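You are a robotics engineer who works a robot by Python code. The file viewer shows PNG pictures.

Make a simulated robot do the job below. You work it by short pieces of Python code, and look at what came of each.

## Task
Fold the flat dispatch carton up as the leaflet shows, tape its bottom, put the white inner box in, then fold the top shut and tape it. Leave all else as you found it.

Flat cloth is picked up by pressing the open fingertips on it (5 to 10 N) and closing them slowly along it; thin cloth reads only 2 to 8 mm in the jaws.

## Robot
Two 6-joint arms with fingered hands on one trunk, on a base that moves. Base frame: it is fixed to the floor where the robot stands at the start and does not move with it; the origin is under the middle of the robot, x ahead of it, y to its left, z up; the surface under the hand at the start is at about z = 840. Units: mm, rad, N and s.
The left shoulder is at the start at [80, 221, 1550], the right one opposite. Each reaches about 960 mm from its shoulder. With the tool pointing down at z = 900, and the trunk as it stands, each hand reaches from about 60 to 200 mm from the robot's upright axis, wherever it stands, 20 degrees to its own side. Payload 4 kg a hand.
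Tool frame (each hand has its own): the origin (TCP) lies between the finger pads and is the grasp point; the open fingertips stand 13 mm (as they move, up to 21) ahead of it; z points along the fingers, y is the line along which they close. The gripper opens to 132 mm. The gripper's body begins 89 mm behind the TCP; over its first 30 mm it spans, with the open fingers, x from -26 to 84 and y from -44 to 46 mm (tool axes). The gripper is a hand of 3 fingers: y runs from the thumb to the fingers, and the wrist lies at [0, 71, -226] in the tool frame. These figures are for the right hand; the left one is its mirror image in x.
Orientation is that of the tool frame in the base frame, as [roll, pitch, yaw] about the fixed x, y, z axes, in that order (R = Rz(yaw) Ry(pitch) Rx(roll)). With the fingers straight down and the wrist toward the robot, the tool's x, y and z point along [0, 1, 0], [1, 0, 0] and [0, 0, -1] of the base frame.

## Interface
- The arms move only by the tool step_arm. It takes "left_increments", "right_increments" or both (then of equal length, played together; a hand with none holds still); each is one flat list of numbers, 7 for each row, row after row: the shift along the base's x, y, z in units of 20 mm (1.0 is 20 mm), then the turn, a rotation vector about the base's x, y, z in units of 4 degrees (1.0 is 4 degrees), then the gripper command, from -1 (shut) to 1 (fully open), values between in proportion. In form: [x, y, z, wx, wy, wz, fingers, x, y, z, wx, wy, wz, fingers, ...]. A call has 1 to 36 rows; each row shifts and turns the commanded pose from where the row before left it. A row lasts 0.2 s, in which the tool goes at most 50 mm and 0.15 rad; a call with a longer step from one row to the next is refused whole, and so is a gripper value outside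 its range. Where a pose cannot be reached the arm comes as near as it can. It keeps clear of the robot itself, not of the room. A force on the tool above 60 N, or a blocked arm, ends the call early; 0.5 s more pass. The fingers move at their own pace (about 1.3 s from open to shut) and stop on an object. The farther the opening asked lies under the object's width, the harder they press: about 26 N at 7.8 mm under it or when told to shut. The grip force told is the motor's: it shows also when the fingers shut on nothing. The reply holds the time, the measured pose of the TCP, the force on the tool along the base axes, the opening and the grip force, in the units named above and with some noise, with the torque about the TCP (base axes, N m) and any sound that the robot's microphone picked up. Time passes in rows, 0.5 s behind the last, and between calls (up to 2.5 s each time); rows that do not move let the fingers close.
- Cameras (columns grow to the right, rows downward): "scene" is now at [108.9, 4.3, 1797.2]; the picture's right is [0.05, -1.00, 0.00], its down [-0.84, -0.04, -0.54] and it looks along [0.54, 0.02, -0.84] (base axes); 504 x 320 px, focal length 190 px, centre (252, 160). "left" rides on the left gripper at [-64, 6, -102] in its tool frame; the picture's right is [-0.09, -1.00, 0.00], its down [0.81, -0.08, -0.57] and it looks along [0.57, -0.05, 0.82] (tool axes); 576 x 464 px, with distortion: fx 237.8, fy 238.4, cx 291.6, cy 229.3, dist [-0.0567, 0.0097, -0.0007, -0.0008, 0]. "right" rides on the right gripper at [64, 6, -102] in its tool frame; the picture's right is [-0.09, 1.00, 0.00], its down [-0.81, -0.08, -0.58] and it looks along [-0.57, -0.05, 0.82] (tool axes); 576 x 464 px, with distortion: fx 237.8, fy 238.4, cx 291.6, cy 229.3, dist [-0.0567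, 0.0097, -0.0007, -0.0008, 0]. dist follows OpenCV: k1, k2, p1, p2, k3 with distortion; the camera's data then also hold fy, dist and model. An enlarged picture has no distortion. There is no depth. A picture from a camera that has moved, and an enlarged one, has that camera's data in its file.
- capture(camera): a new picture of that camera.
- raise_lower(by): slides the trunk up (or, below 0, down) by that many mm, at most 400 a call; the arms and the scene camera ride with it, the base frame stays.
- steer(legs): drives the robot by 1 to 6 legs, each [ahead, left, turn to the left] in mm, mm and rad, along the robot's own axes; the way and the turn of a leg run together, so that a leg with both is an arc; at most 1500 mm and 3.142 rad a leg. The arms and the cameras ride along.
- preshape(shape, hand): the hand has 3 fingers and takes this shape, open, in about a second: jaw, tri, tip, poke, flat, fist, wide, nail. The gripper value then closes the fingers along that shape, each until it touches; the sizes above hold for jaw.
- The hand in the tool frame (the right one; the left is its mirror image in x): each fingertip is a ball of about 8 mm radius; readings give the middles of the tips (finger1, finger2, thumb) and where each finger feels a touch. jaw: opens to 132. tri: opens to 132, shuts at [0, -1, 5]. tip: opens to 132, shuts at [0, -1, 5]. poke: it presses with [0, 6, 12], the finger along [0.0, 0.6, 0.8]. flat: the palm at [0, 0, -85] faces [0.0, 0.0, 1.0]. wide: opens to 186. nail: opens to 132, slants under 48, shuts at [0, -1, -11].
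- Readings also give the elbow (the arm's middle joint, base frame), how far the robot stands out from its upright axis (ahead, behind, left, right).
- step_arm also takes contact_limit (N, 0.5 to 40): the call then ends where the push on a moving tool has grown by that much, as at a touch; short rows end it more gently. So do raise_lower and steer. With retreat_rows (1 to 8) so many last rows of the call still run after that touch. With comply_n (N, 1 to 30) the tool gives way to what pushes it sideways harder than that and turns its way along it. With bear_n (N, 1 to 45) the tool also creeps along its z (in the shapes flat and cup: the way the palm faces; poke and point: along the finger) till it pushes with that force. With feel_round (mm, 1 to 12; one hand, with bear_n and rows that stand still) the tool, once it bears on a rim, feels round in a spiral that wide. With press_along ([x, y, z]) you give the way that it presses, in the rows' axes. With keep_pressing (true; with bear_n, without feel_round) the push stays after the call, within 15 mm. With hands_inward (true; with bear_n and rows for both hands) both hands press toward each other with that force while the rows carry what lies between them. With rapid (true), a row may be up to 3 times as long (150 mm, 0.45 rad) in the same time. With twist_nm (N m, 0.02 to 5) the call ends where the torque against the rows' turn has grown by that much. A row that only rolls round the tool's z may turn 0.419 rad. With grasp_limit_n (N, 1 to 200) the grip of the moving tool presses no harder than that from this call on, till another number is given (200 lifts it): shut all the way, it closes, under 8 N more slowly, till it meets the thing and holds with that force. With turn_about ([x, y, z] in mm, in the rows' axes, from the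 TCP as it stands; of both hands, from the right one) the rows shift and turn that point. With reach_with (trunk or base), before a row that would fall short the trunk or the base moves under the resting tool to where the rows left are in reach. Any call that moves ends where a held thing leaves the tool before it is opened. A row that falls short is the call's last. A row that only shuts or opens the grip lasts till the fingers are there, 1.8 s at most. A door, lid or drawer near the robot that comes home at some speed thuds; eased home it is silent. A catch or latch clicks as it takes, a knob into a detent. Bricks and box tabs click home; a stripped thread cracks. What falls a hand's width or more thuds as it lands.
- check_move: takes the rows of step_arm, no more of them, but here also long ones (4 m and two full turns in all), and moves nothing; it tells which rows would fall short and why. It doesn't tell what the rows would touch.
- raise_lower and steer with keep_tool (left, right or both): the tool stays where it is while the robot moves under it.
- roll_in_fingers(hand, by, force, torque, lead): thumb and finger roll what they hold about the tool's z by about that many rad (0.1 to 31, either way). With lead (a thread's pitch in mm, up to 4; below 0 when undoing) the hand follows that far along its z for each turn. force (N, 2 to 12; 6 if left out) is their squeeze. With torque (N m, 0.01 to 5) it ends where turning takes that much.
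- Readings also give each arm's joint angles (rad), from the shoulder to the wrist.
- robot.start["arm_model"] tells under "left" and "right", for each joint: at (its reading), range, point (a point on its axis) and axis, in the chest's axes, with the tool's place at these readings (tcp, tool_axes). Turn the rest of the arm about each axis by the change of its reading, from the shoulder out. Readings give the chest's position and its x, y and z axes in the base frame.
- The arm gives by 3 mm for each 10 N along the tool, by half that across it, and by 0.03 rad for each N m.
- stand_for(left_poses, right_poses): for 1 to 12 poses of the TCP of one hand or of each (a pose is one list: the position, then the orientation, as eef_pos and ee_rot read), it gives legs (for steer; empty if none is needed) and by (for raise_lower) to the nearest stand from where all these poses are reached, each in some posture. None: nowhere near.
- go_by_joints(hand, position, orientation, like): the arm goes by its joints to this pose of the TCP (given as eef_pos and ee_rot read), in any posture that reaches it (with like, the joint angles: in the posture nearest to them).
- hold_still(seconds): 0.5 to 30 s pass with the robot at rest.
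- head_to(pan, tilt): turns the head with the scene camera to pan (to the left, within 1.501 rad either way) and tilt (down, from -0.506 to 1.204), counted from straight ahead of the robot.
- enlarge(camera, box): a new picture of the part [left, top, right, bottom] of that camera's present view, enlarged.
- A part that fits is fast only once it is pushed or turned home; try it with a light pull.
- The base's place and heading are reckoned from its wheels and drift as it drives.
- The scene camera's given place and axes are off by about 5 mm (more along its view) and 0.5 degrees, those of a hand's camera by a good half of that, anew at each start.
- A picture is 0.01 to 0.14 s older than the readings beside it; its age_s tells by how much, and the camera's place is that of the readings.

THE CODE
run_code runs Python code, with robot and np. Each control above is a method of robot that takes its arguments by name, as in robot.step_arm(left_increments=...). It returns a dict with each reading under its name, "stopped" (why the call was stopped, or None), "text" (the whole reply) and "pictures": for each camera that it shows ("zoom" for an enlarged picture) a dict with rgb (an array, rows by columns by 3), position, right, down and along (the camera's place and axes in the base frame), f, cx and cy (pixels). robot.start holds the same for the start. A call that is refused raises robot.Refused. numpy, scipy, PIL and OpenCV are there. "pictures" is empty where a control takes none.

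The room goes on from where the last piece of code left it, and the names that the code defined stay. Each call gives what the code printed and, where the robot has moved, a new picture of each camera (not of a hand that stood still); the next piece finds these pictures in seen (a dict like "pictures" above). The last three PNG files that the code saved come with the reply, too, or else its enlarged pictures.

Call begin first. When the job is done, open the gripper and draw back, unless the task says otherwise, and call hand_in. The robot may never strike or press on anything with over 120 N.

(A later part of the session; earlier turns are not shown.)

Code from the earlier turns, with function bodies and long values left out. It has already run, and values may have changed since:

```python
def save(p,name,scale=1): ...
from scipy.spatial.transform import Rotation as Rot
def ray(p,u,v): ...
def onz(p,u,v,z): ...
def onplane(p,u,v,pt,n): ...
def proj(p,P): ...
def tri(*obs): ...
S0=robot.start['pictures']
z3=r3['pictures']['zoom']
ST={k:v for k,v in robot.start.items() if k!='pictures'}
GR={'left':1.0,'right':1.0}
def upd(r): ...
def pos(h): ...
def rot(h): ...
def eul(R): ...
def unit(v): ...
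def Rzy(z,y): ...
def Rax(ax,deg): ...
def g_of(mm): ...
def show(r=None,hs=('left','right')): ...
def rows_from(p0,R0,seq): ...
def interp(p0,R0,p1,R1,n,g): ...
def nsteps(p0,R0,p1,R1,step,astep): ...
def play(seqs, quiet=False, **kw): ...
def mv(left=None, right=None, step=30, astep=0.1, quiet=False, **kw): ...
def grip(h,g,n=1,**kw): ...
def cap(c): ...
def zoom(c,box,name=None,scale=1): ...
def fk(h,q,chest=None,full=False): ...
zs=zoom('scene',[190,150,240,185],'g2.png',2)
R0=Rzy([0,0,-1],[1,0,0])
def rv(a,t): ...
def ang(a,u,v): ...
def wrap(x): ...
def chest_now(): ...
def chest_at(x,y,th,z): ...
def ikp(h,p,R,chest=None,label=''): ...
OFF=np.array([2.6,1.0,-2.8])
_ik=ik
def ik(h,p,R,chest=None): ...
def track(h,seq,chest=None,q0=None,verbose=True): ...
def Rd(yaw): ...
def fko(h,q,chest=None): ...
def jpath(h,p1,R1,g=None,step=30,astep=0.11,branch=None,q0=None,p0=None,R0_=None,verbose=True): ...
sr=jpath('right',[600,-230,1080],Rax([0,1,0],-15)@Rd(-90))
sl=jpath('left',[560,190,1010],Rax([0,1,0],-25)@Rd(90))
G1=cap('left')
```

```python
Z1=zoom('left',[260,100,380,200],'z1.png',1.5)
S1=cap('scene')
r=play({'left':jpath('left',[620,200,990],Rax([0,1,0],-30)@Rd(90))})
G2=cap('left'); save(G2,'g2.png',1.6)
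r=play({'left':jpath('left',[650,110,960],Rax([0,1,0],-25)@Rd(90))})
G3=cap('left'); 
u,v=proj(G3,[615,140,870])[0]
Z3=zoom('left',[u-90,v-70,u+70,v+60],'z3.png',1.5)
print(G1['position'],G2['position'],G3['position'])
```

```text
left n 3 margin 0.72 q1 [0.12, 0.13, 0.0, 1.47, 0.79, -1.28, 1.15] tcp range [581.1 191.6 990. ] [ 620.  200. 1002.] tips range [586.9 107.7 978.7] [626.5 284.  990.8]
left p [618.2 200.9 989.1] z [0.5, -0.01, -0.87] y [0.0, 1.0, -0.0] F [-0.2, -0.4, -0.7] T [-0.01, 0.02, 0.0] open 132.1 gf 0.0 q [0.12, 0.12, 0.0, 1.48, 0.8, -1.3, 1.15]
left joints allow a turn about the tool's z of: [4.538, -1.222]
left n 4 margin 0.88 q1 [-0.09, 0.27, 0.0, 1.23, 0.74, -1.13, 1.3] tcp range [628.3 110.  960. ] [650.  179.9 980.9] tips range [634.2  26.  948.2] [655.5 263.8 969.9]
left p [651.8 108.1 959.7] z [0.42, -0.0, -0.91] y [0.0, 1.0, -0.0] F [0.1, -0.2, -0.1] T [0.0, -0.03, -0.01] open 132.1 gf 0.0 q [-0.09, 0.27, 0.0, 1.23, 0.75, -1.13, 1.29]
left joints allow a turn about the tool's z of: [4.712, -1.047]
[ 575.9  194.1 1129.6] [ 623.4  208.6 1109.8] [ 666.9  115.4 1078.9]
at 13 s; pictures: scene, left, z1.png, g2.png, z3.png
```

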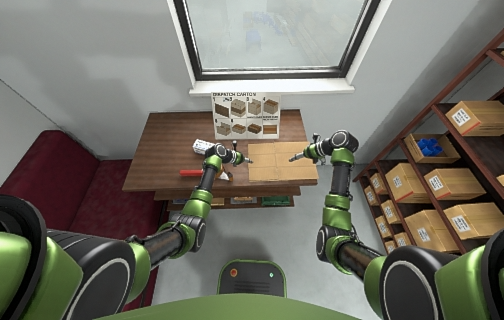

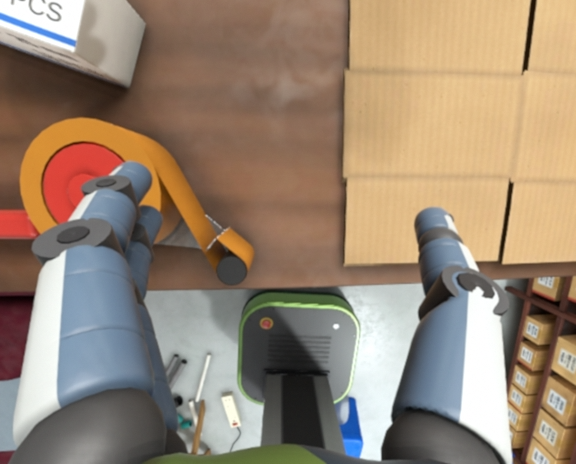

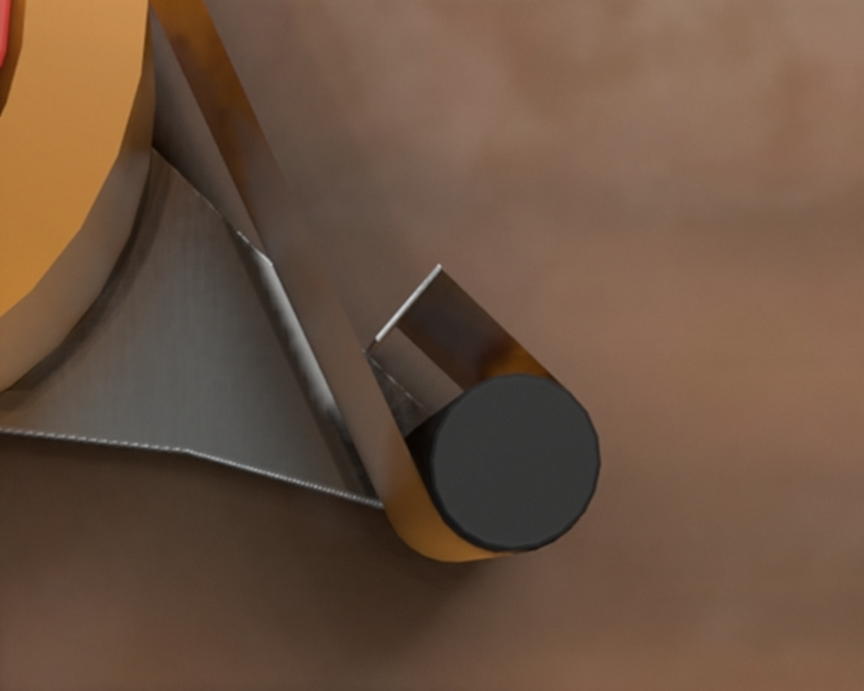

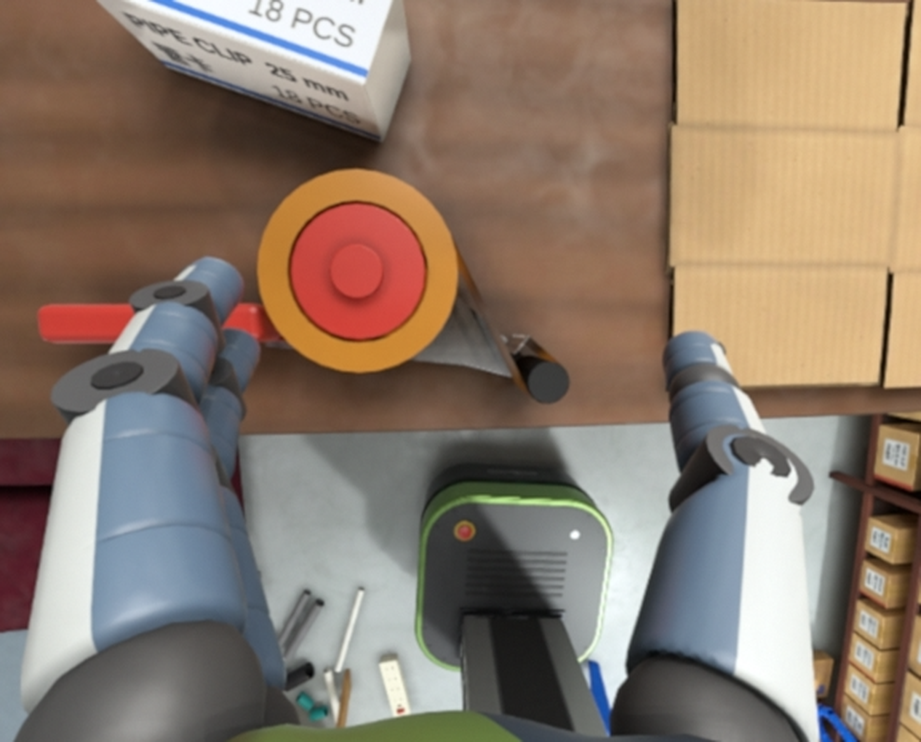

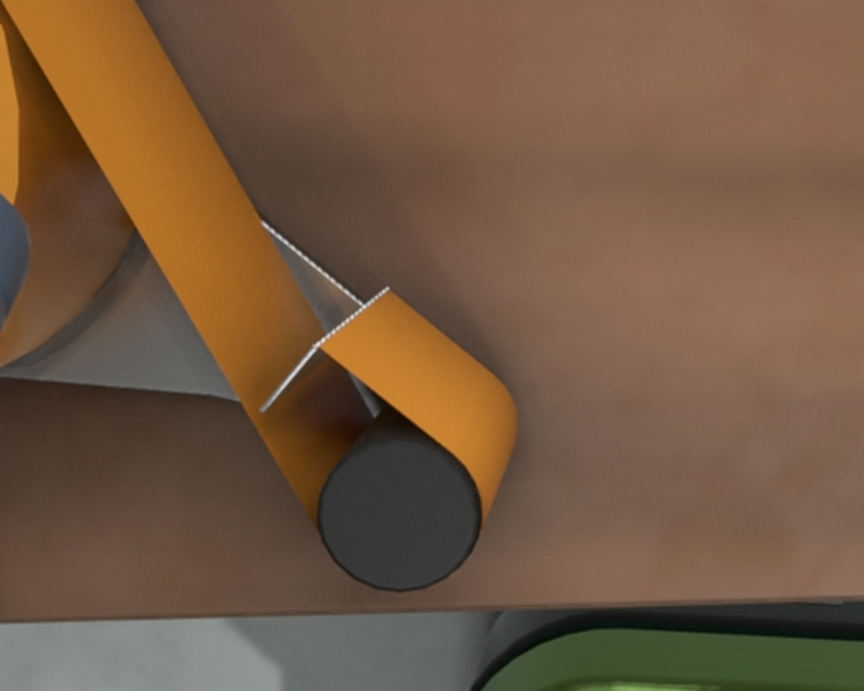

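```python
def s(p,u,v,k): return (p,u/k,v/k)
print('roller top',tri(s(Z1,515,463,1.5),s(Z3,400,513,1.5),s(G2,546,381,1.6)))
print('blade tip top',tri(s(Z1,441,265,1.5),s(Z3,316,345,1.5)))
print('blade base top',tri(s(Z1,377,341,1.5),s(Z3,262,411,1.5)))
print('hub',tri(s(G1,349,152,1.6),s(G2,356,270,1.6),(S0['left'],241,21),s(zs,446,247,2)))
print('handle end top',tri(s(G1,51,203,1.6),s(G2,39,322,1.6),(S0['left'],287,262)))
for z in (893,): print('roller edges',onz(Z1,430/1.5,463/1.5,z),onz(Z1,601/1.5,463/1.5,z))
print('blade tip bottom',onz(Z3,389/1.5,288/1.5,845))
print('roll edges',onz(G2,258/1.6,270/1.6,893),onz(G2,458/1.6,270/1.6,893))
print('carton nearleft',tri(s(G1,657,291,1.6),(G3,345,264),(z3,101,263)))
print('carton foldL2',tri(s(G1,663,169,1.6),(G3,346,178),(z3,98,199),s(G2,674,267,1.6)))
print('carton foldL1',tri(s(G1,671,21,1.6),(G3,349,69),(z3,96,134),s(G2,677,125,1.6)))
print('white box bottom corner',tri(s(G1,376,36,1.6),(G3,129,87),s(G2,381,140,1.6),s(zs,518,96,2)))
print('white box top corner',tri((G3,75,51),s(G2,364,83,1.6)))
zb=zoom('scene',[180,125,240,185],'zb.png',2)
zc=zoom('scene',[240,135,325,190],'zc.png',2)
zc2=zoom('right',[230,0,460,220],'zc2.png',1.5)
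```

```text
roller top (array([599.1, 150. , 898.1]), array([0.7, 0.3, 0.8]))
blade tip top (array([624.4, 162.8, 899.5]), array([0.3, 0.3]))
blade base top (array([613.8, 170.5, 899. ]), array([0.3, 0.3]))
hub (array([650.5, 254.9, 907.2]), array([3.2, 3.1, 3.2, 4.5]))
handle end top (array([613. , 425.2, 905.6]), array([2.8, 1.4, 4.1]))
roller edges [598.9 160.7 893. ] [601.1 136.  893. ]
blade tip bottom [623.3 163.6 845. ]
roll edges [649.2 315.7 893. ] [657.4 205.  893. ]
carton nearleft (array([595.3,  43.1, 847.3]), array([0.7, 1.6, 1.5]))
carton foldL2 (array([681.2,  51.5, 845.9]), array([1.4, 2. , 1.7, 1.1]))
carton foldL1 (array([779.8,  59.1, 843.7]), array([2.1, 2.1, 2.5, 1.7]))
white box bottom corner (array([745.2, 258.9, 847. ]), array([2.6, 0.8, 2.3, 5.6]))
white box top corner (array([746.2, 260. , 905.4]), array([0.3, 0.3]))
at 13 s; pictures: zb.png, zc.png, zc2.png
```

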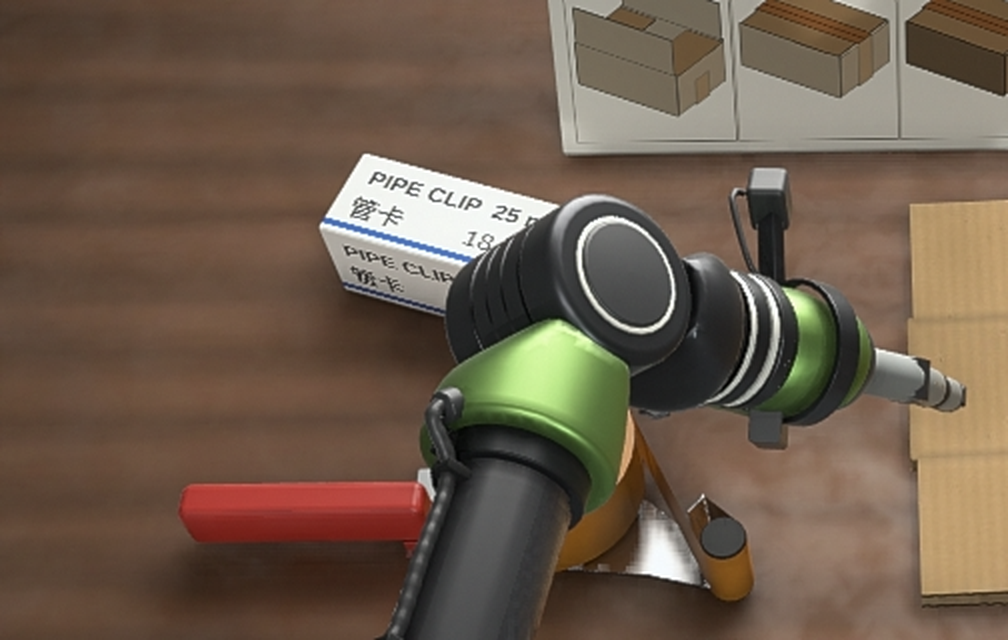

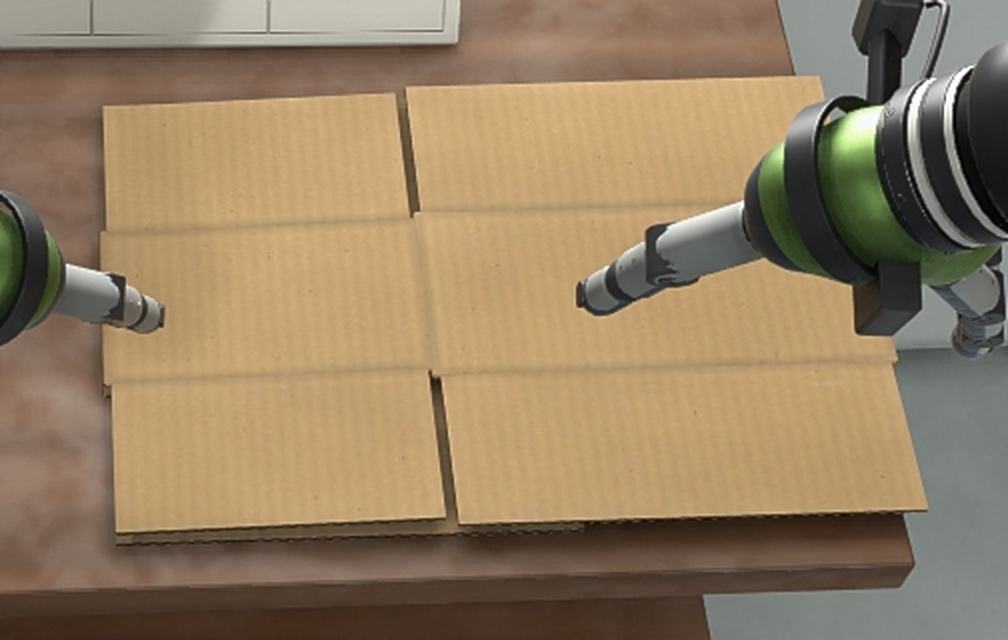

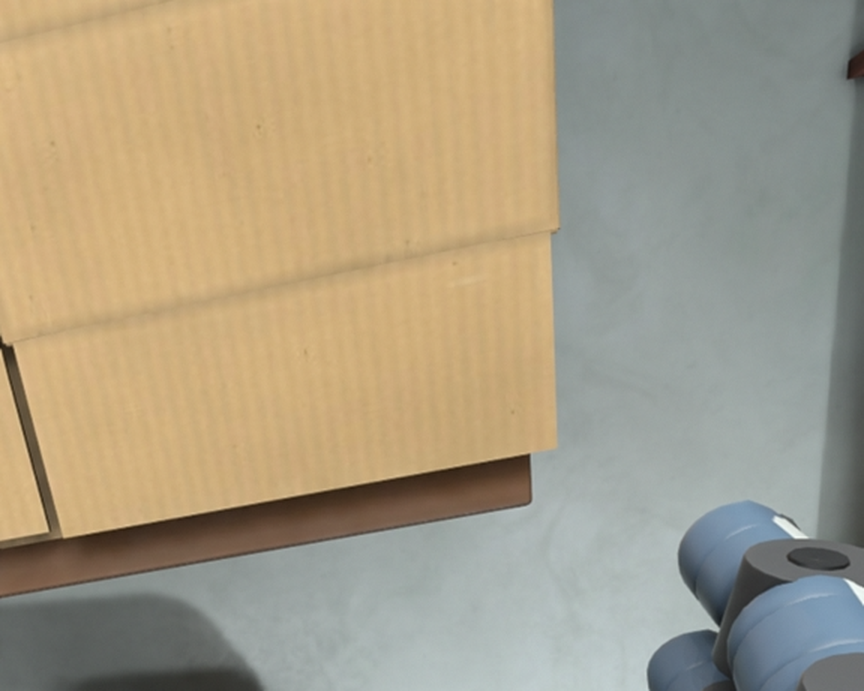

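```python
e1=onz(G1,5/1.6,335/1.6,840);e2=onz(G1,915/1.6,327/1.6,840);print(e1,e2,np.degrees(np.arctan2(e2[0]-e1[0],e1[1]-e2[1])))
print('corner',onz(zc,914/2,564/2,840),onz(zc2,531/1.5,503/1.5,840))
for n,uv in dict(nl=(116,532),nr=(928,511),fl=(104,107),fr=(820,76),Anear=(104,386),Afar=(100,232),Cnear=(898,360),Dnear=(436,374),Dfar=(413,213)).items(): print(n,onz(zc,uv[0]/2,uv[1]/2,848))
print('handle',[onz(G2,u/1.6,v/1.6,893) for u,v in ((42,305),(42,341),(258,304),(250,341))])
print('white',[onz(zb,u/2,v/2,905) for u,v in ((319,229),(364,153))],onz(G2,364/1.6,83/1.6,905))
r=mv(left=([540,200,1060],))
S=cap('scene');save(S,'s.png',2.5)
for uv in [(365,168),(430,300),(168,208),(295,206),(252,262)]: print(uv,onz(S,*uv,0),onz(S,*uv,250))
```

```text
[520.7 543.6 840. ] [ 590.2 -195.   840. ] 5.380065566699291
corner [ 600.1 -351.9  840. ] [ 604.4 -355.6  840. ]
nl [595.5  42.1 848. ]
nr [ 625.6 -360.1  848. ]
fl [858.7  63.1 848. ]
fr [ 899.2 -339.   848. ]
Anear [678.5  52.8 848. ]
Afar [774.2  60.4 848. ]
Cnear [ 713.  -357.2  848. ]
Dnear [ 693.6 -118.   848. ]
Dfar [ 794.4 -108.   848. ]
handle [array([621.9, 438.6, 893. ]), array([601.5, 439.2, 893. ]), array([630.6, 315.1, 893. ]), array([609.7, 319. , 893. ])]
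white [array([782.1, 395.2, 905. ]), array([838.2, 380.9, 905. ])] [746.8 260.2 905. ]
left p [ 539.3  199.9 1061.9] z [0.42, -0.0, -0.91] y [0.0, 1.0, -0.0] F [1.0, 0.2, -0.1] T [0.02, 0.0, -0.03] open 132.1 gf 0.1 q [0.14, -0.03, 0.0, 1.9, 0.76, -1.55, 1.38]
left joints allow a turn about the tool's z of: [0.698, -1.396]
(365, 168) [ 1236.7 -1208.1     0. ] [ 1081.9 -1042.4   250. ]
(430, 300) [   54.8 -1383.5    -0. ] [   61.7 -1193.8   250. ]
(168, 208) [683.2 860.    0. ] [604.1 742.8 250. ]
(295, 206) [ 761.5 -393.3    0. ] [ 671.8 -339.1  250. ]
(252, 262) [251.3  10.2   0. ] [231.4   9.3 250. ]
at 14 s; pictures: scene, left, s.png
```

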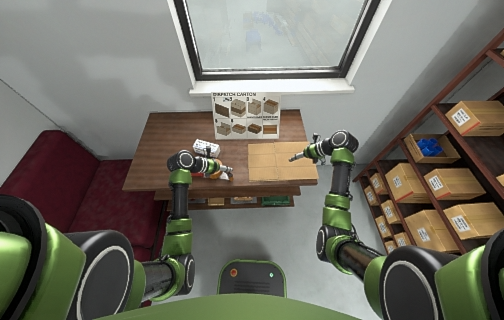

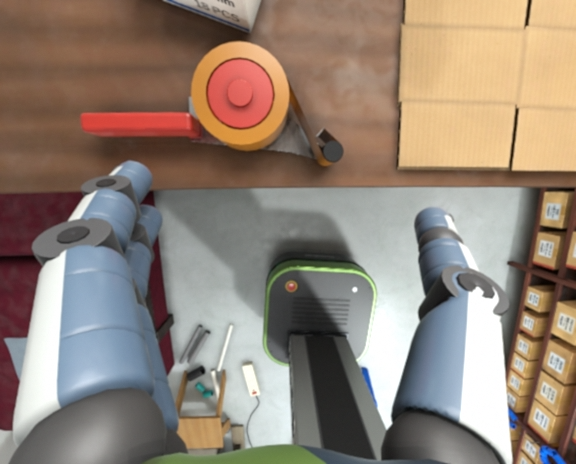

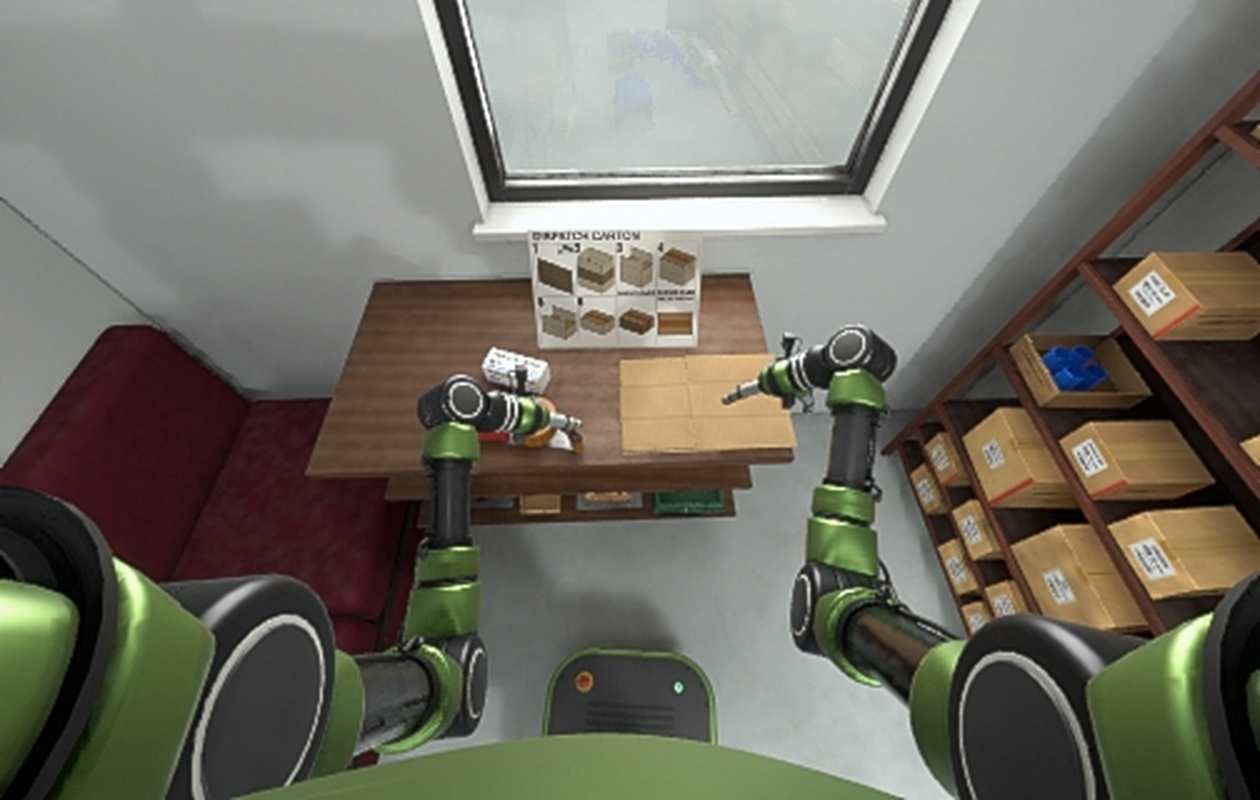

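```python
TH=5.0; TO=np.array([602.,-353,0]); Tz=Rax([0,0,1],TH); U,V,UP=Tz.T
def T(u,v,z): return TO+U*u+V*v+UP*z
def toT(p): return (np.array(p)-TO)@Tz
def D(u,v,z): return Tz@np.array([u,v,z],float)
for n,p in dict(A1=[681.2,52,0],A2=[779.8,60,0],C1=[714,-356,0],C2=[818,-349,0],nl=[595.3,43,0],roller=[599,150,0],hend=[612,439,0],white=[746,260,0],leafL=[894,282,0],leafR=[922,-138,0]).items(): print(n,toT(p))
def chestT(u,v,z,dth=0): 
    p=T(u,v,0);return chest_at(p[0],p[1],np.radians(TH+dth),z)
def best(h,p,R,ch,br=None):
    s=ik(h,p,R,ch)
    if br is not None: s=[x for x in s if np.sign(x[1][5])==br]
    return s[0] if s else (-9,np.zeros(7))
def el(deg,sgn): return D(0,sgn*np.cos(np.radians(deg)),-np.sin(np.radians(deg)))
poses=[('left',T(160,408,850),Rzy(el(38,-1),UP)),('right',T(160,-20,850),Rzy(el(0,1),UP)),('right',T(160,160,1005),Rzy(el(35,1),UP)),('right',T(160,240,990),Rzy(el(45,1),UP))]
for bu in (-420,-350):
  for bv in (150,220):
    for z in (1250,1350,1450):
        print(bu,bv,z,[round(best(h,p,R,chestT(bu,bv,z),-1)[0],2) for h,p,R in poses])
for h,p,R in poses: ikp(h,p,R,chestT(-400,200,1350))
```

```text
A1 [114.2 396.6   0. ]
A2 [213.1 395.9   0. ]
C1 [111.3 -12.8   0. ]
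C2 [215.5 -14.8   0. ]
nl [ 27.8 395.1   0. ]
roller [ 40.9 501.3   0. ]
hend [ 79.  788.1   0. ]
white [196.9 598.1   0. ]
leafL [346.2 607.1   0. ]
leafR [337.5 186.3   0. ]
-420 150 1250 [-0.08, 0.1, -0.32, -0.32]
-420 150 1350 [0.18, 0.32, -0.1, -0.1]
-420 150 1450 [0.48, -9, 0.14, 0.15]
-420 220 1250 [-0.08, 0.04, -0.37, -0.37]
-420 220 1350 [0.18, 0.29, -0.15, -0.15]
-420 220 1450 [0.48, -9, 0.1, 0.1]
-350 150 1250 [-0.17, 0.01, -0.43, -0.44]
-350 150 1350 [0.1, 0.21, -0.19, -0.2]
-350 150 1450 [0.38, 0.48, 0.08, 0.07]
-350 220 1250 [-0.16, -0.07, -0.48, -0.49]
-350 220 1350 [0.11, 0.14, -0.23, -0.24]
-350 220 1450 [0.39, 0.25, 0.03, 0.03]
 left [(0.16, [0.25, 0.31, 0.0, 1.5, 0.21, -1.85, -1.77]), (-0.07, [0.25, 0.31, 0.0, 1.5, -2.93, 1.85, 1.38])]
 right [(0.25, [0.44, 0.45, 0.0, 0.91, 0.78, -1.76, -2.02]), (0.25, [0.44, 0.45, 0.0, 0.91, -2.36, 1.76, 1.12])]
 right [(-0.16, [-0.08, 0.4, 0.0, 1.81, 0.32, -2.17, -1.31]), (-0.16, [-0.08, 0.4, 0.0, 1.81, -2.82, 2.17, 1.83])]
 right [(-0.16, [-0.31, 0.46, 0.0, 1.74, 0.1, -2.17, -1.2]), (-0.18, [-0.31, 0.46, 0.0, 1.74, -3.04, 2.17, 1.94])]
at 14 s; pictures: none, as the robot has not moved
```

```python
poses=[('left',T(163,408,850),Rzy(el(38,-1),UP)),('right',T(163,-60,850),Rzy(el(0,1),UP)),('right',T(163,155,1008),Rzy(el(30,1),UP)),('right',T(163,230,990),Rzy(el(38,1),UP))]
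for bu in (-380,-330,-280):
  for bv in (100,160):
    for z in (1420,1460,1500):
        print(bu,bv,z,[round(best(h,p,R,chestT(bu,bv,z),-1)[0],2) for h,p,R in poses])
```

```text
-380 100 1420 [0.34, 0.45, 0.11, 0.13]
-380 100 1460 [0.47, -9, 0.21, 0.23]
-380 100 1500 [0.61, -9, 0.31, 0.34]
-380 160 1420 [0.33, 0.45, 0.05, 0.08]
-380 160 1460 [0.45, -9, 0.16, 0.18]
-380 160 1500 [0.59, -9, 0.26, 0.29]
-330 100 1420 [0.28, 0.36, 0.07, 0.08]
-330 100 1460 [0.4, 0.49, 0.18, 0.19]
-330 100 1500 [0.52, -9, 0.28, 0.3]
-330 160 1420 [0.28, 0.32, 0.02, 0.04]
-330 160 1460 [0.39, 0.47, 0.12, 0.15]
-330 160 1500 [0.52, -9, 0.23, 0.26]
-280 100 1420 [0.23, 0.3, 0.05, 0.05]
-280 100 1460 [0.35, 0.4, 0.16, 0.16]
-280 100 1500 [0.47, 0.54, 0.27, 0.28]
-280 160 1420 [0.24, 0.23, -0.0, 0.01]
-280 160 1460 [0.36, 0.35, 0.11, 0.13]
-280 160 1500 [0.48, 0.42, 0.22, 0.24]
at 14 s; pictures: none, as the robot has not moved
```

```python
def drive_to(u,v,dth=0,**kw):
    x,y,th=ST['robot x, y, heading']; p=T(u,v,0); d=p[:2]-np.array([x,y])
    a=d[0]*np.cos(th)+d[1]*np.sin(th); l=-d[0]*np.sin(th)+d[1]*np.cos(th)
    legs=[[float(a),float(l),0.0]]
    t=np.radians(TH+dth)-th
    if abs(t)>0.01: legs.append([0.0,0.0,float(t)])
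    r=upd(robot.steer(legs=legs,**kw)); show(r); print(ST['robot x, y, heading']); return r
r=mv(left=([500,220,1080],),right=([540,-230,1090],))
r=drive_to(-330,100)
r=upd(robot.head_to(pan=0.1,tilt=1.05))
print(ST['chest position'])
```

```text
left p [ 500.   219.7 1078.6] z [0.42, -0.01, -0.91] y [0.0, 1.0, -0.0] F [-0.4, -0.2, -0.7] T [0.02, 0.02, -0.01] open 132.1 gf 0.0 q [0.22, -0.11, 0.0, 2.03, 0.78, -1.64, 1.36]
right p [ 542.6 -232.5 1090. ] z [0.26, 0.01, -0.96] y [0.0, -1.0, -0.01] F [0.7, 0.8, -0.1] T [-0.02, 0.02, 0.0] open 132.0 gf 0.0 q [0.2, 0.11, 0.0, 1.85, 0.76, -1.79, 1.51]
left joints allow a turn about the tool's z of: [0.524, -1.396] | right joints allow a turn about the tool's z of: [1.396, -0.349]
left p [ 748.   -35.2 1078. ] z [0.42, 0.03, -0.91] y [-0.07, 1.0, -0.0] F [-0.4, 0.2, -0.3] T [0.01, 0.04, 0.01] open 132.1 gf 0.0 q [0.21, -0.11, 0.0, 2.03, 0.78, -1.64, 1.36]
right p [ 822.7 -482.6 1089.9] z [0.26, 0.02, -0.96] y [0.07, -1.0, -0.0] F [0.4, 0.1, 0.6] T [-0.03, -0.01, 0.03] open 132.0 gf 0.0 q [0.2, 0.11, 0.0, 1.86, 0.76, -1.8, 1.51]
[265.1, -290.2, 0.071]
[268.6, -289.6, 1580.4]
at 20 s; pictures: scene, right, left
```

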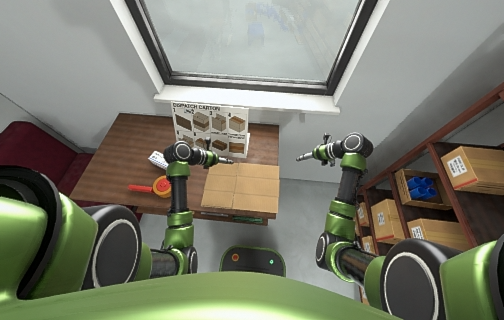

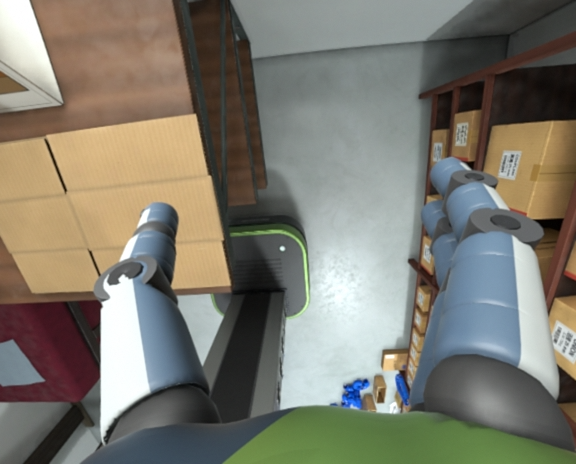

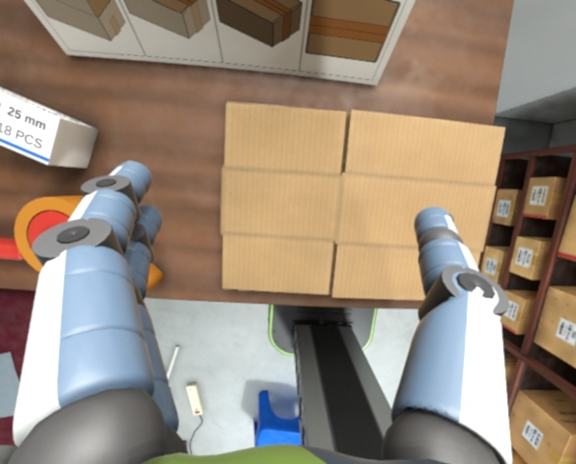

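```python
L=seen['left']
for n,uv in dict(nl=(223,288),A1=(221,234),A2=(221,168),fl=(226,102),fr=(504,127),C2=(497,185),e1=(180,299),e2=(400,309)).items(): print(n,toT(onz(L,*uv,846 if n[0]!='e' else 840)))
upd(robot.raise_lower(by=-100))
Rr0=Rzy(el(0,1),UP)
sr=jpath('right',T(163,-120,900),Rr0,g=g_of(40))
P=np.array([toT(x[0]) for x in sr]);print(P)
```

```text
nl [ 27.2 393.1 846. ]
A1 [113.  397.3 846. ]
A2 [208.9 399.2 846. ]
fl [298.5 394.8 846. ]
fr [303.4 -20.4 846. ]
C2 [216.6 -26.6 846. ]
e1 [  1.4 463.2 840. ]
e2 [ -0.   98.9 840. ]
right n 33 margin 0.37 q1 [0.47, 0.37, 0.0, 0.79, 0.75, -1.64, -2.19] tcp range [ 774.8 -488.8  900. ] [ 911.5 -448.1  984.5] tips range [ 773.7 -567.8  816. ] [ 982.4 -400.9  995.3]
[[ 218.6 -150.9  984.5]
 [ 228.6 -153.8  979.4]
 [ 238.2 -156.1  974.6]
 [ 247.2 -157.7  970.2]
 [ 255.7 -158.7  966.1]
 [ 263.6 -159.2  962.3]
 [ 270.7 -159.   958.7]
 [ 277.1 -158.4  955.5]
 [ 282.8 -157.3  952.5]
 [ 287.6 -155.7  949.8]
 [ 291.5 -153.8  947.3]
 [ 294.6 -151.6  945. ]
 [ 296.7 -149.1  942.9]
 [ 297.9 -146.3  941. ]
 [ 298.1 -143.4  939.2]
 [ 297.4 -140.4  937.5]
 [ 295.8 -137.4  935.9]
 [ 293.2 -134.3  934.4]
 [ 289.6 -131.4  932.9]
 [ 285.2 -128.5  931.5]
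 [ 279.8 -125.8  930. ]
 [ 273.6 -123.4  928.5]
 [ 266.6 -121.2  926.8]
 [ 258.8 -119.3  925.1]
 [ 250.3 -117.8  923.3]
 [ 241.1 -116.6  921.2]
 [ 231.3 -115.8  919. ]
 [ 220.9 -115.4  916.5]
 [ 210.1 -115.5  913.8]
 [ 198.8 -115.9  910.8]
 [ 187.1 -116.9  907.6]
 [ 175.2 -118.2  903.9]
 [ 163.  -120.   900. ]]
at 22 s; pictures: scene, right, left
```

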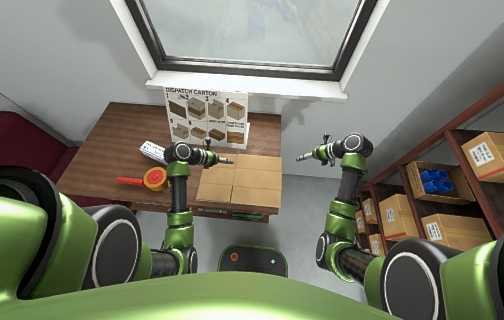

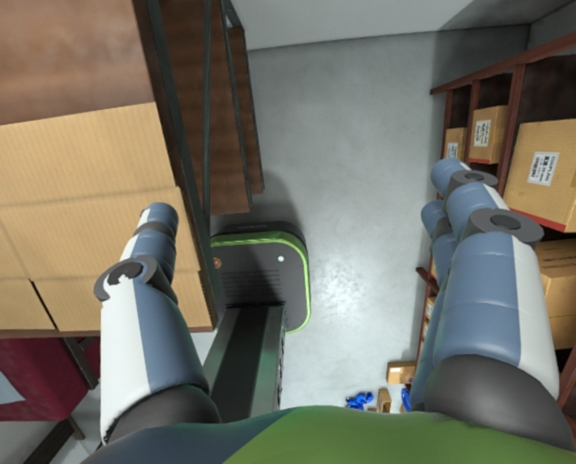

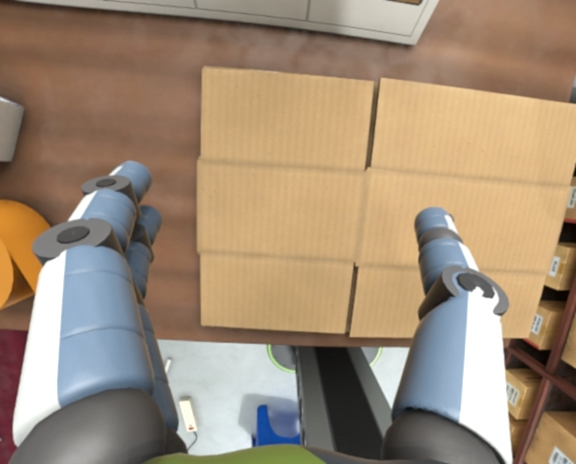

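```python
L2=seen['left']
r=play({'right':sr})
Rl0=Rzy(el(40,-1),UP)
sl=jpath('left',T(163,400,960),Rl0,g=-1)
P=np.array([toT(x[0]) for x in sl]);print(P[::3])
```

```text
right p [ 774.2 -457.8  900.4] z [-0.09, 1.0, 0.0] y [0.0, -0.0, 1.0] F [0.6, 0.4, -0.1] T [-0.03, -0.04, 0.02] open 38.9 gf 0.1 q [0.47, 0.37, 0.0, 0.79, 0.75, -1.63, -2.2]
right joints allow a turn about the tool's z of: [0.524, -0.873]
left n 33 margin 0.14 q1 [0.5, 0.23, 0.0, 1.56, 0.16, -1.87, -2.01] tcp range [729.5 -26.1 960. ] [834.   59.7 994.1] tips range [ 725.7 -109.4  887.3] [ 893.1  103.6 1052.3]
[[182.6 312.2 978.4]
 [209.9 331.1 981.7]
 [232.6 344.1 986.5]
 [249.7 351.6 991. ]
 [260.3 354.8 993.7]
 [264.  355.4 993.7]
 [260.4 355.5 990.8]
 [249.6 356.9 985.4]
 [232.4 361.6 978.2]
 [209.5 371.  970.5]
 [182.5 386.3 963.6]]
at 30 s; pictures: scene, right
```

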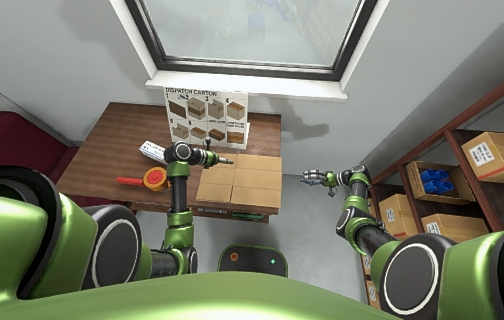

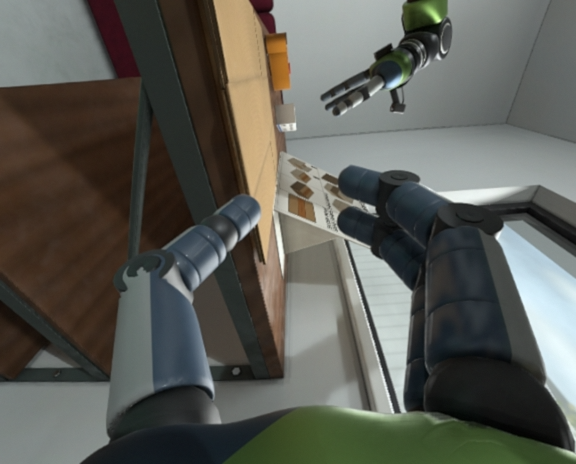

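```python
RA=cap('right')
r=play({'left':sl})
r=mv(right=(T(163,-80,845),Rr0,1.0))
grip('right',1.0)
RB=cap('right')
uv=proj(RB,[T(113,-15,850),T(213,-15,850),T(27,-15,850),T(300,-15,850)]);print(uv)
ZB=zoom('right',[200,0,400,260],'zb.png',1.5)
```

```text
left p [728.7  60.7 961.3] z [0.06, -0.76, -0.65] y [0.06, -0.64, 0.76] F [-0.1, -0.1, -0.3] T [0.03, 0.0, -0.02] open 0.1 gf 25.4 q [0.5, 0.22, 0.0, 1.57, 0.16, -1.87, -2.02]
left joints allow a turn about the tool's z of: [1.047, -0.175]
right p [ 772.9 -417.5  844.3] z [-0.08, 1.0, -0.0] y [-0.0, 0.0, 1.0] F [0.5, 0.0, -0.2] T [0.0, 0.01, -0.01] open 131.0 gf 0.0 q [0.39, 0.58, 0.0, 0.19, 0.82, -1.31, -2.42]
right joints allow a turn about the tool's z of: [0.0, -0.175]
right p [ 772.1 -416.3  844.4] z [-0.08, 1.0, -0.0] y [-0.0, 0.0, 1.0] F [-0.4, -0.4, -0.3] T [0.0, 0.0, 0.0] open 131.0 gf 0.0 q [0.39, 0.58, 0.0, 0.19, 0.82, -1.31, -2.41]
left_mean force: [-0.3, 0.2, 0.09] | right_mean force: [0.63, -0.26, 0.02] | right joints allow a turn about the tool's z of: [0.0, -0.175]
[[ 296.1   89.2]
 [ 305.9  224.8]
 [ 278.8 -138.7]
 [ 310.5  292.7]]
at 40 s; pictures: scene, right, left, zb.png
```

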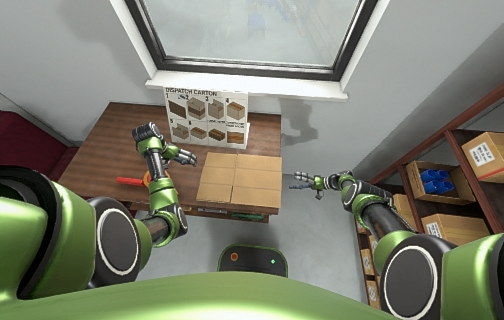

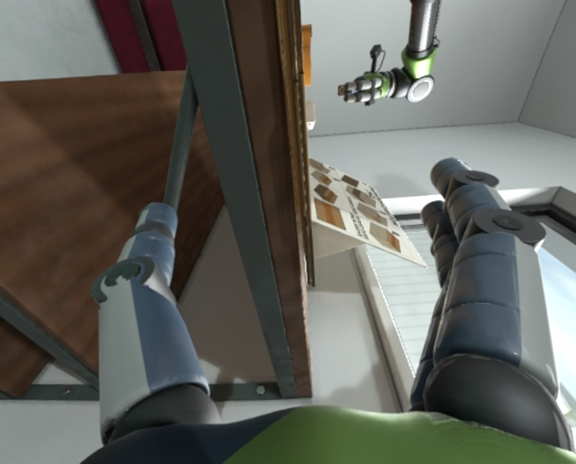

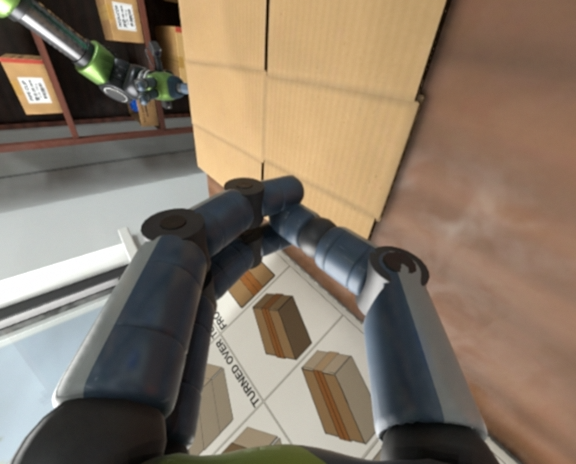

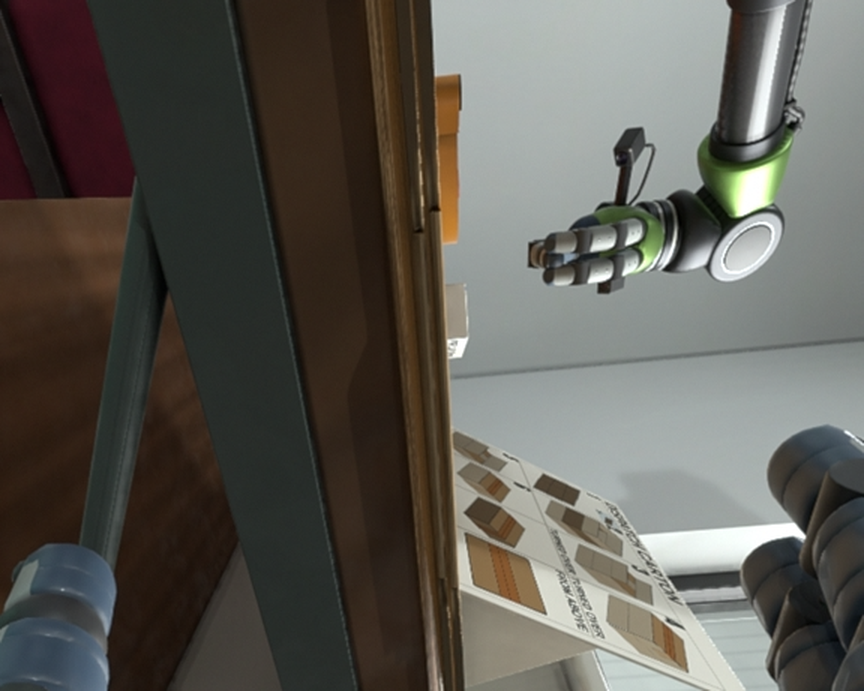

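```python
L3=seen['left']
def totool(h,P): return rot(h).T@(np.array(P)-pos(h))
def tool_on_x(h,p,u,v,x): return totool(h,onplane(p,u,v,pos(h)+rot(h)[:,0]*x,rot(h)[:,0]))
print('thumb knuckle',tool_on_x('left',L3,398,266,-10),'thumb outer',tool_on_x('left',L3,425,285,0),tool_on_x('left',L3,480,430,0),'tip',tool_on_x('left',L3,285,220,0))
print('finger j',tool_on_x('left',L3,244,187,-21),tool_on_x('left',L3,173,223,-22),'outer',tool_on_x('left',L3,55,405,-12))
for n,uv in dict(Cnear_top=(437,210),Cnear_bot=(419,231),Cfar=(447,580),tabletop=(398,300)).items():
    print(n,toT(onplane(ZB,uv[0]/1.5,uv[1]/1.5,T(0,-18 if n[0]=='C' else 0,0),V)))
print(toT(RB['position']))
ZC=zoom('right',[275,60,335,120],'zb.png',1.5)
for n,uv in dict(A1=(197,252),A2=(197,157),C2=(572,184),D1=(354,262),D2=(366,168)).items(): print(n,toT(onz(L2,*uv,846)),toT(onz(L2,*uv,853)))
print(tri((L2,197,252),(L3,421,97))[0]-TO, toT(tri((L2,197,252),(L3,421,97))[0]),toT(tri((L2,197,157),(L3,378,220))[0]),toT(tri((L2,354,262),(L3,266,70))[0]))
```

```text
thumb knuckle [-10.  -37.  -42.8] thumb outer [ -0.  -52.1 -41.5] [  0.  -44.9 -86.5] tip [ 0.   2.3 -3.9]
finger j [-21.   20.2 -14.5] [-22.   36.2 -44.2] outer [-12.   42.  -87.8]
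Cnear_top [105.  -18.  854.5]
Cnear_bot [108.6 -18.  850.1]
Cfar [203.  -18.  851.3]
tabletop [124.6   0.  843.4]
[  99.7 -179.9  848.7]
A1 [111.2 399.3 846. ] [113.3 396.8 853. ]
A2 [211.2 399.4 846. ] [210.5 397.  853. ]
C2 [216.2 -29.6 846. ] [215.3 -20.1 853. ]
D1 [109.4 225.3 846. ] [111.6 227.7 853. ]
D2 [212.5 224.  846. ] [211.8 226.4 853. ]
[ 74.3 405.7 848. ] [109.4 397.7 848. ] [208.8 397.1 848.4] [108.2 226.7 854.7]
at 40 s; pictures: zb.png
```

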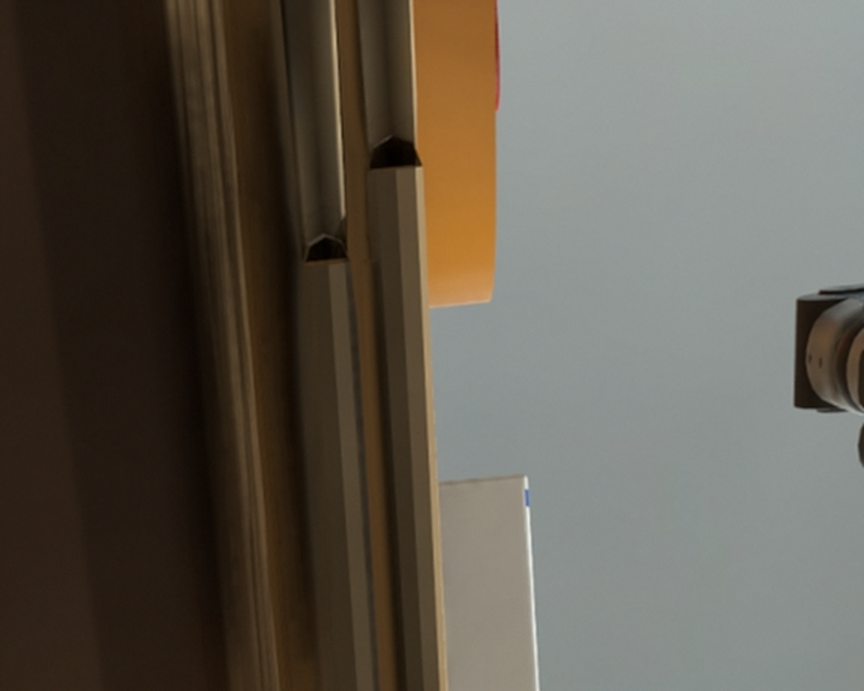

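```python
r=upd(robot.raise_lower(by=-20,keep_tool='both'))
Rl0=Rzy(el(43,-1),UP)
r=mv(left=(T(160,410,880),Rl0,-0.97),right=(T(160,-60,851),Rr0,g_of(3)))
r=mv(left=(T(160,410,850),),step=3,contact_limit=3)
print(toT(pos('left')), toT(pos('left')+rot('left')@np.array(ST['left_fingertips'][2])), ST['left_fingertips'],ST['right_fingertips'])
```

```text
left p [724.8  69.1 880.1] z [0.07, -0.73, -0.68] y [0.06, -0.68, 0.73] F [0.1, -0.3, 0.0] T [0.02, 0.02, 0.02] open 0.1 gf 26.4 q [0.5, 0.21, 0.0, 1.37, 0.11, -1.63, -2.05]
right p [ 766.2 -399.8  850.6] z [-0.09, 1.0, -0.0] y [-0.0, 0.0, 1.0] F [0.7, 0.1, 0.3] T [0.0, -0.02, -0.02] open 101.9 gf 0.0 q [0.35, 0.4, 0.0, 0.56, 0.81, -1.43, -2.26]
left joints allow a turn about the tool's z of: [0.873, -0.698] | right joints allow a turn about the tool's z of: [0.175, -0.698]
left p [726.   69.9 849.6] z [0.07, -0.73, -0.68] y [0.06, -0.68, 0.73] F [-0.2, 0.5, 1.5] T [0.06, 0.03, 0.01] open 0.1 gf 26.3 q [0.5, 0.22, 0.0, 1.26, 0.11, -1.54, -2.06]
left_touch: [-, -, [-0.7, -44.6, -31.3]] | left joints allow a turn about the tool's z of: [0.873, -1.396]
[160.4 410.5 849.6] [160.3 408.7 849.7] [[-12.4, 2.4, 3.4], [12.5, 2.1, 3.4], [-0.1, 1.3, 1.2]] [[11.8, 20.1, 4.7], [-12.1, 19.5, 5.0], [0.3, -16.3, 3.9]]
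at 44 s; pictures: scene, right, left
```

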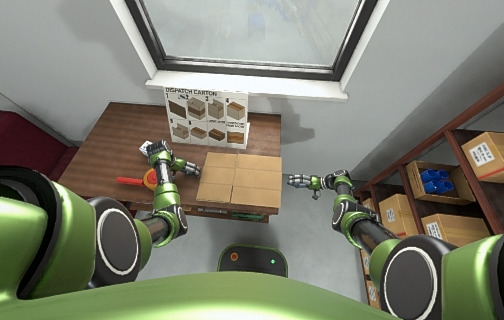

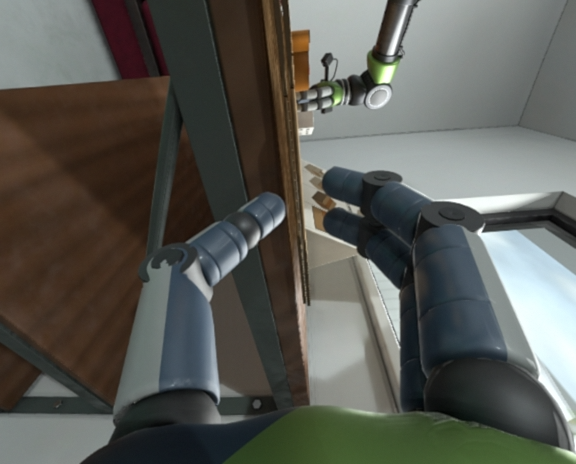

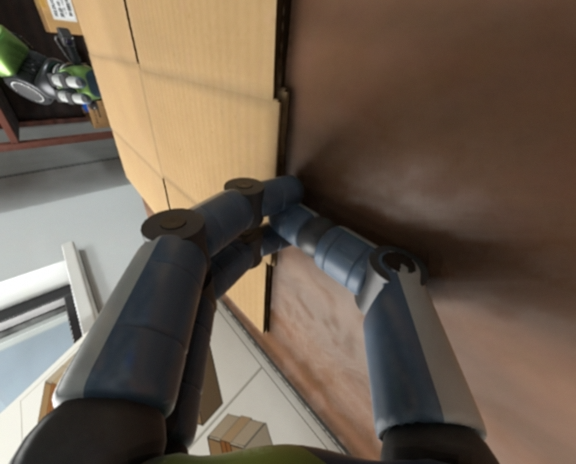

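```python
r=mv(left=(T(160,410,851.5),),right=(T(160,-45,851),Rr0,g_of(4)))
r=grip('right',g_of(4),n=3); print(ST['right_fingertips'])
r=mv(right=(T(160,-31,851),),step=3)
print(toT(pos('right')))
z=zoom('right',[230,140,370,260],'zb.png',1.3)
```

```text
left p [726.   70.1 851.7] z [0.07, -0.73, -0.68] y [0.06, -0.68, 0.73] F [0.7, -0.3, -0.8] T [0.01, 0.0, -0.03] open 0.1 gf 25.8 q [0.5, 0.22, 0.0, 1.27, 0.11, -1.54, -2.06]
right p [ 764.6 -383.1  851.4] z [-0.08, 1.0, -0.0] y [0.0, 0.0, 1.0] F [-0.3, 0.9, -0.1] T [-0.01, 0.0, -0.01] open 3.6 gf 0.2 q [0.31, 0.37, 0.0, 0.62, 0.82, -1.42, -2.22]
left joints allow a turn about the tool's z of: [0.873, -1.047] | right joints allow a turn about the tool's z of: [0.175, -0.698]
right p [ 764.5 -383.1  851.3] z [-0.08, 1.0, -0.0] y [0.0, 0.0, 1.0] F [0.3, 1.3, -0.8] T [0.01, -0.01, -0.01] open 3.6 gf 0.1 q [0.32, 0.36, 0.0, 0.62, 0.82, -1.42, -2.22]
left_mean force: [0.38, 0.32, -0.22] | right_mean force: [-0.04, -0.12, -0.11] | right joints allow a turn about the tool's z of: [0.175, -0.698]
[[12.2, 10.1, 5.0], [-11.9, 9.8, 4.6], [0.4, -10.6, 3.5]]
right p [ 765.7 -369.8  850.7] z [-0.08, 1.0, -0.0] y [0.0, 0.0, 1.0] F [-0.2, -0.5, -0.6] T [0.03, -0.02, 0.0] open 3.6 gf 0.1 q [0.29, 0.35, 0.0, 0.64, 0.84, -1.4, -2.19]
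right joints allow a turn about the tool's z of: [0.175, -0.698]
[161.6 -31.  850.7]
at 48 s; pictures: scene, right, zb.png
```

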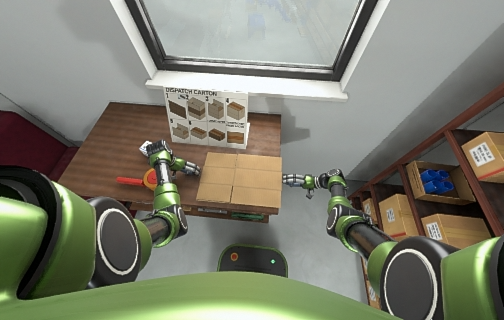

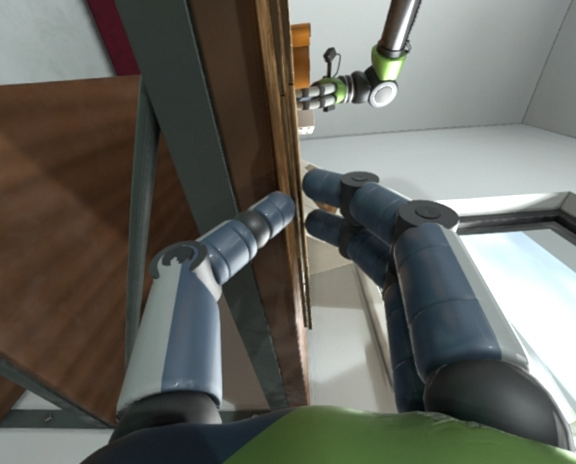

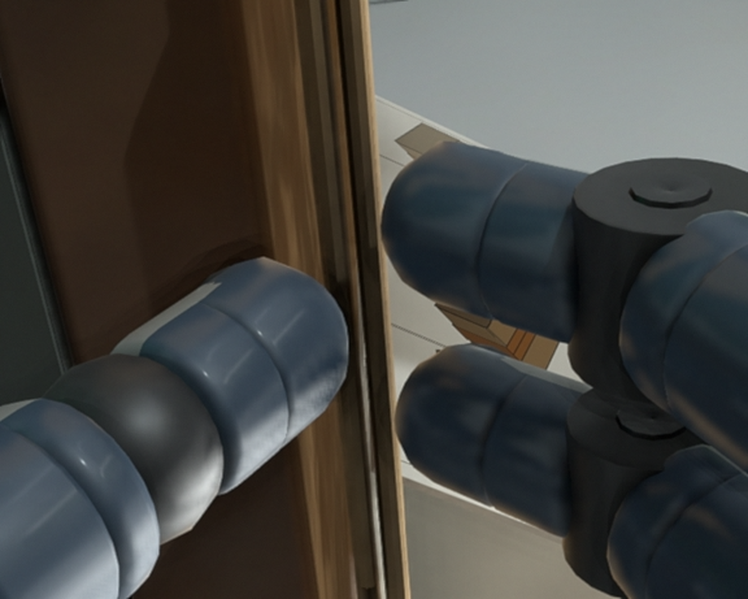

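```python
def still(t=1.0,hs=('left','right')):
    r=upd(robot.hold_still(seconds=t)); 
    print('mean F (table axes)',{h:np.round(np.array(r.get(h+'_mean force',r[h+'_wrist_force']))@Tz,2).tolist() for h in hs},{h:toT(pos(h)).round(1).tolist() for h in hs}); return r
r=mv(right=(T(160,-22,851),),step=1.5,contact_limit=2.5)
still()
z=zoom('right',[230,140,370,260],'zb.png',1.3)
```

```text
right p [ 763.2 -362.   850.2] z [-0.09, 1.0, -0.0] y [0.0, 0.0, 1.0] F [0.7, -0.2, 0.6] T [0.01, -0.01, 0.0] open 3.6 gf 0.0 q [0.27, 0.33, 0.0, 0.67, 0.84, -1.4, -2.17]
right_touch: [-, -, [0.6, -4.1, 9.0]] | right joints allow a turn about the tool's z of: [0.349, -0.698]
mean F (table axes) {'left': [0.05, 0.32, -0.11], 'right': [0.06, -0.23, -0.59]} {'left': [160.4, 410.8, 851.7], 'right': [160.0, -22.9, 850.2]}
at 51 s; pictures: scene, right, zb.png
```

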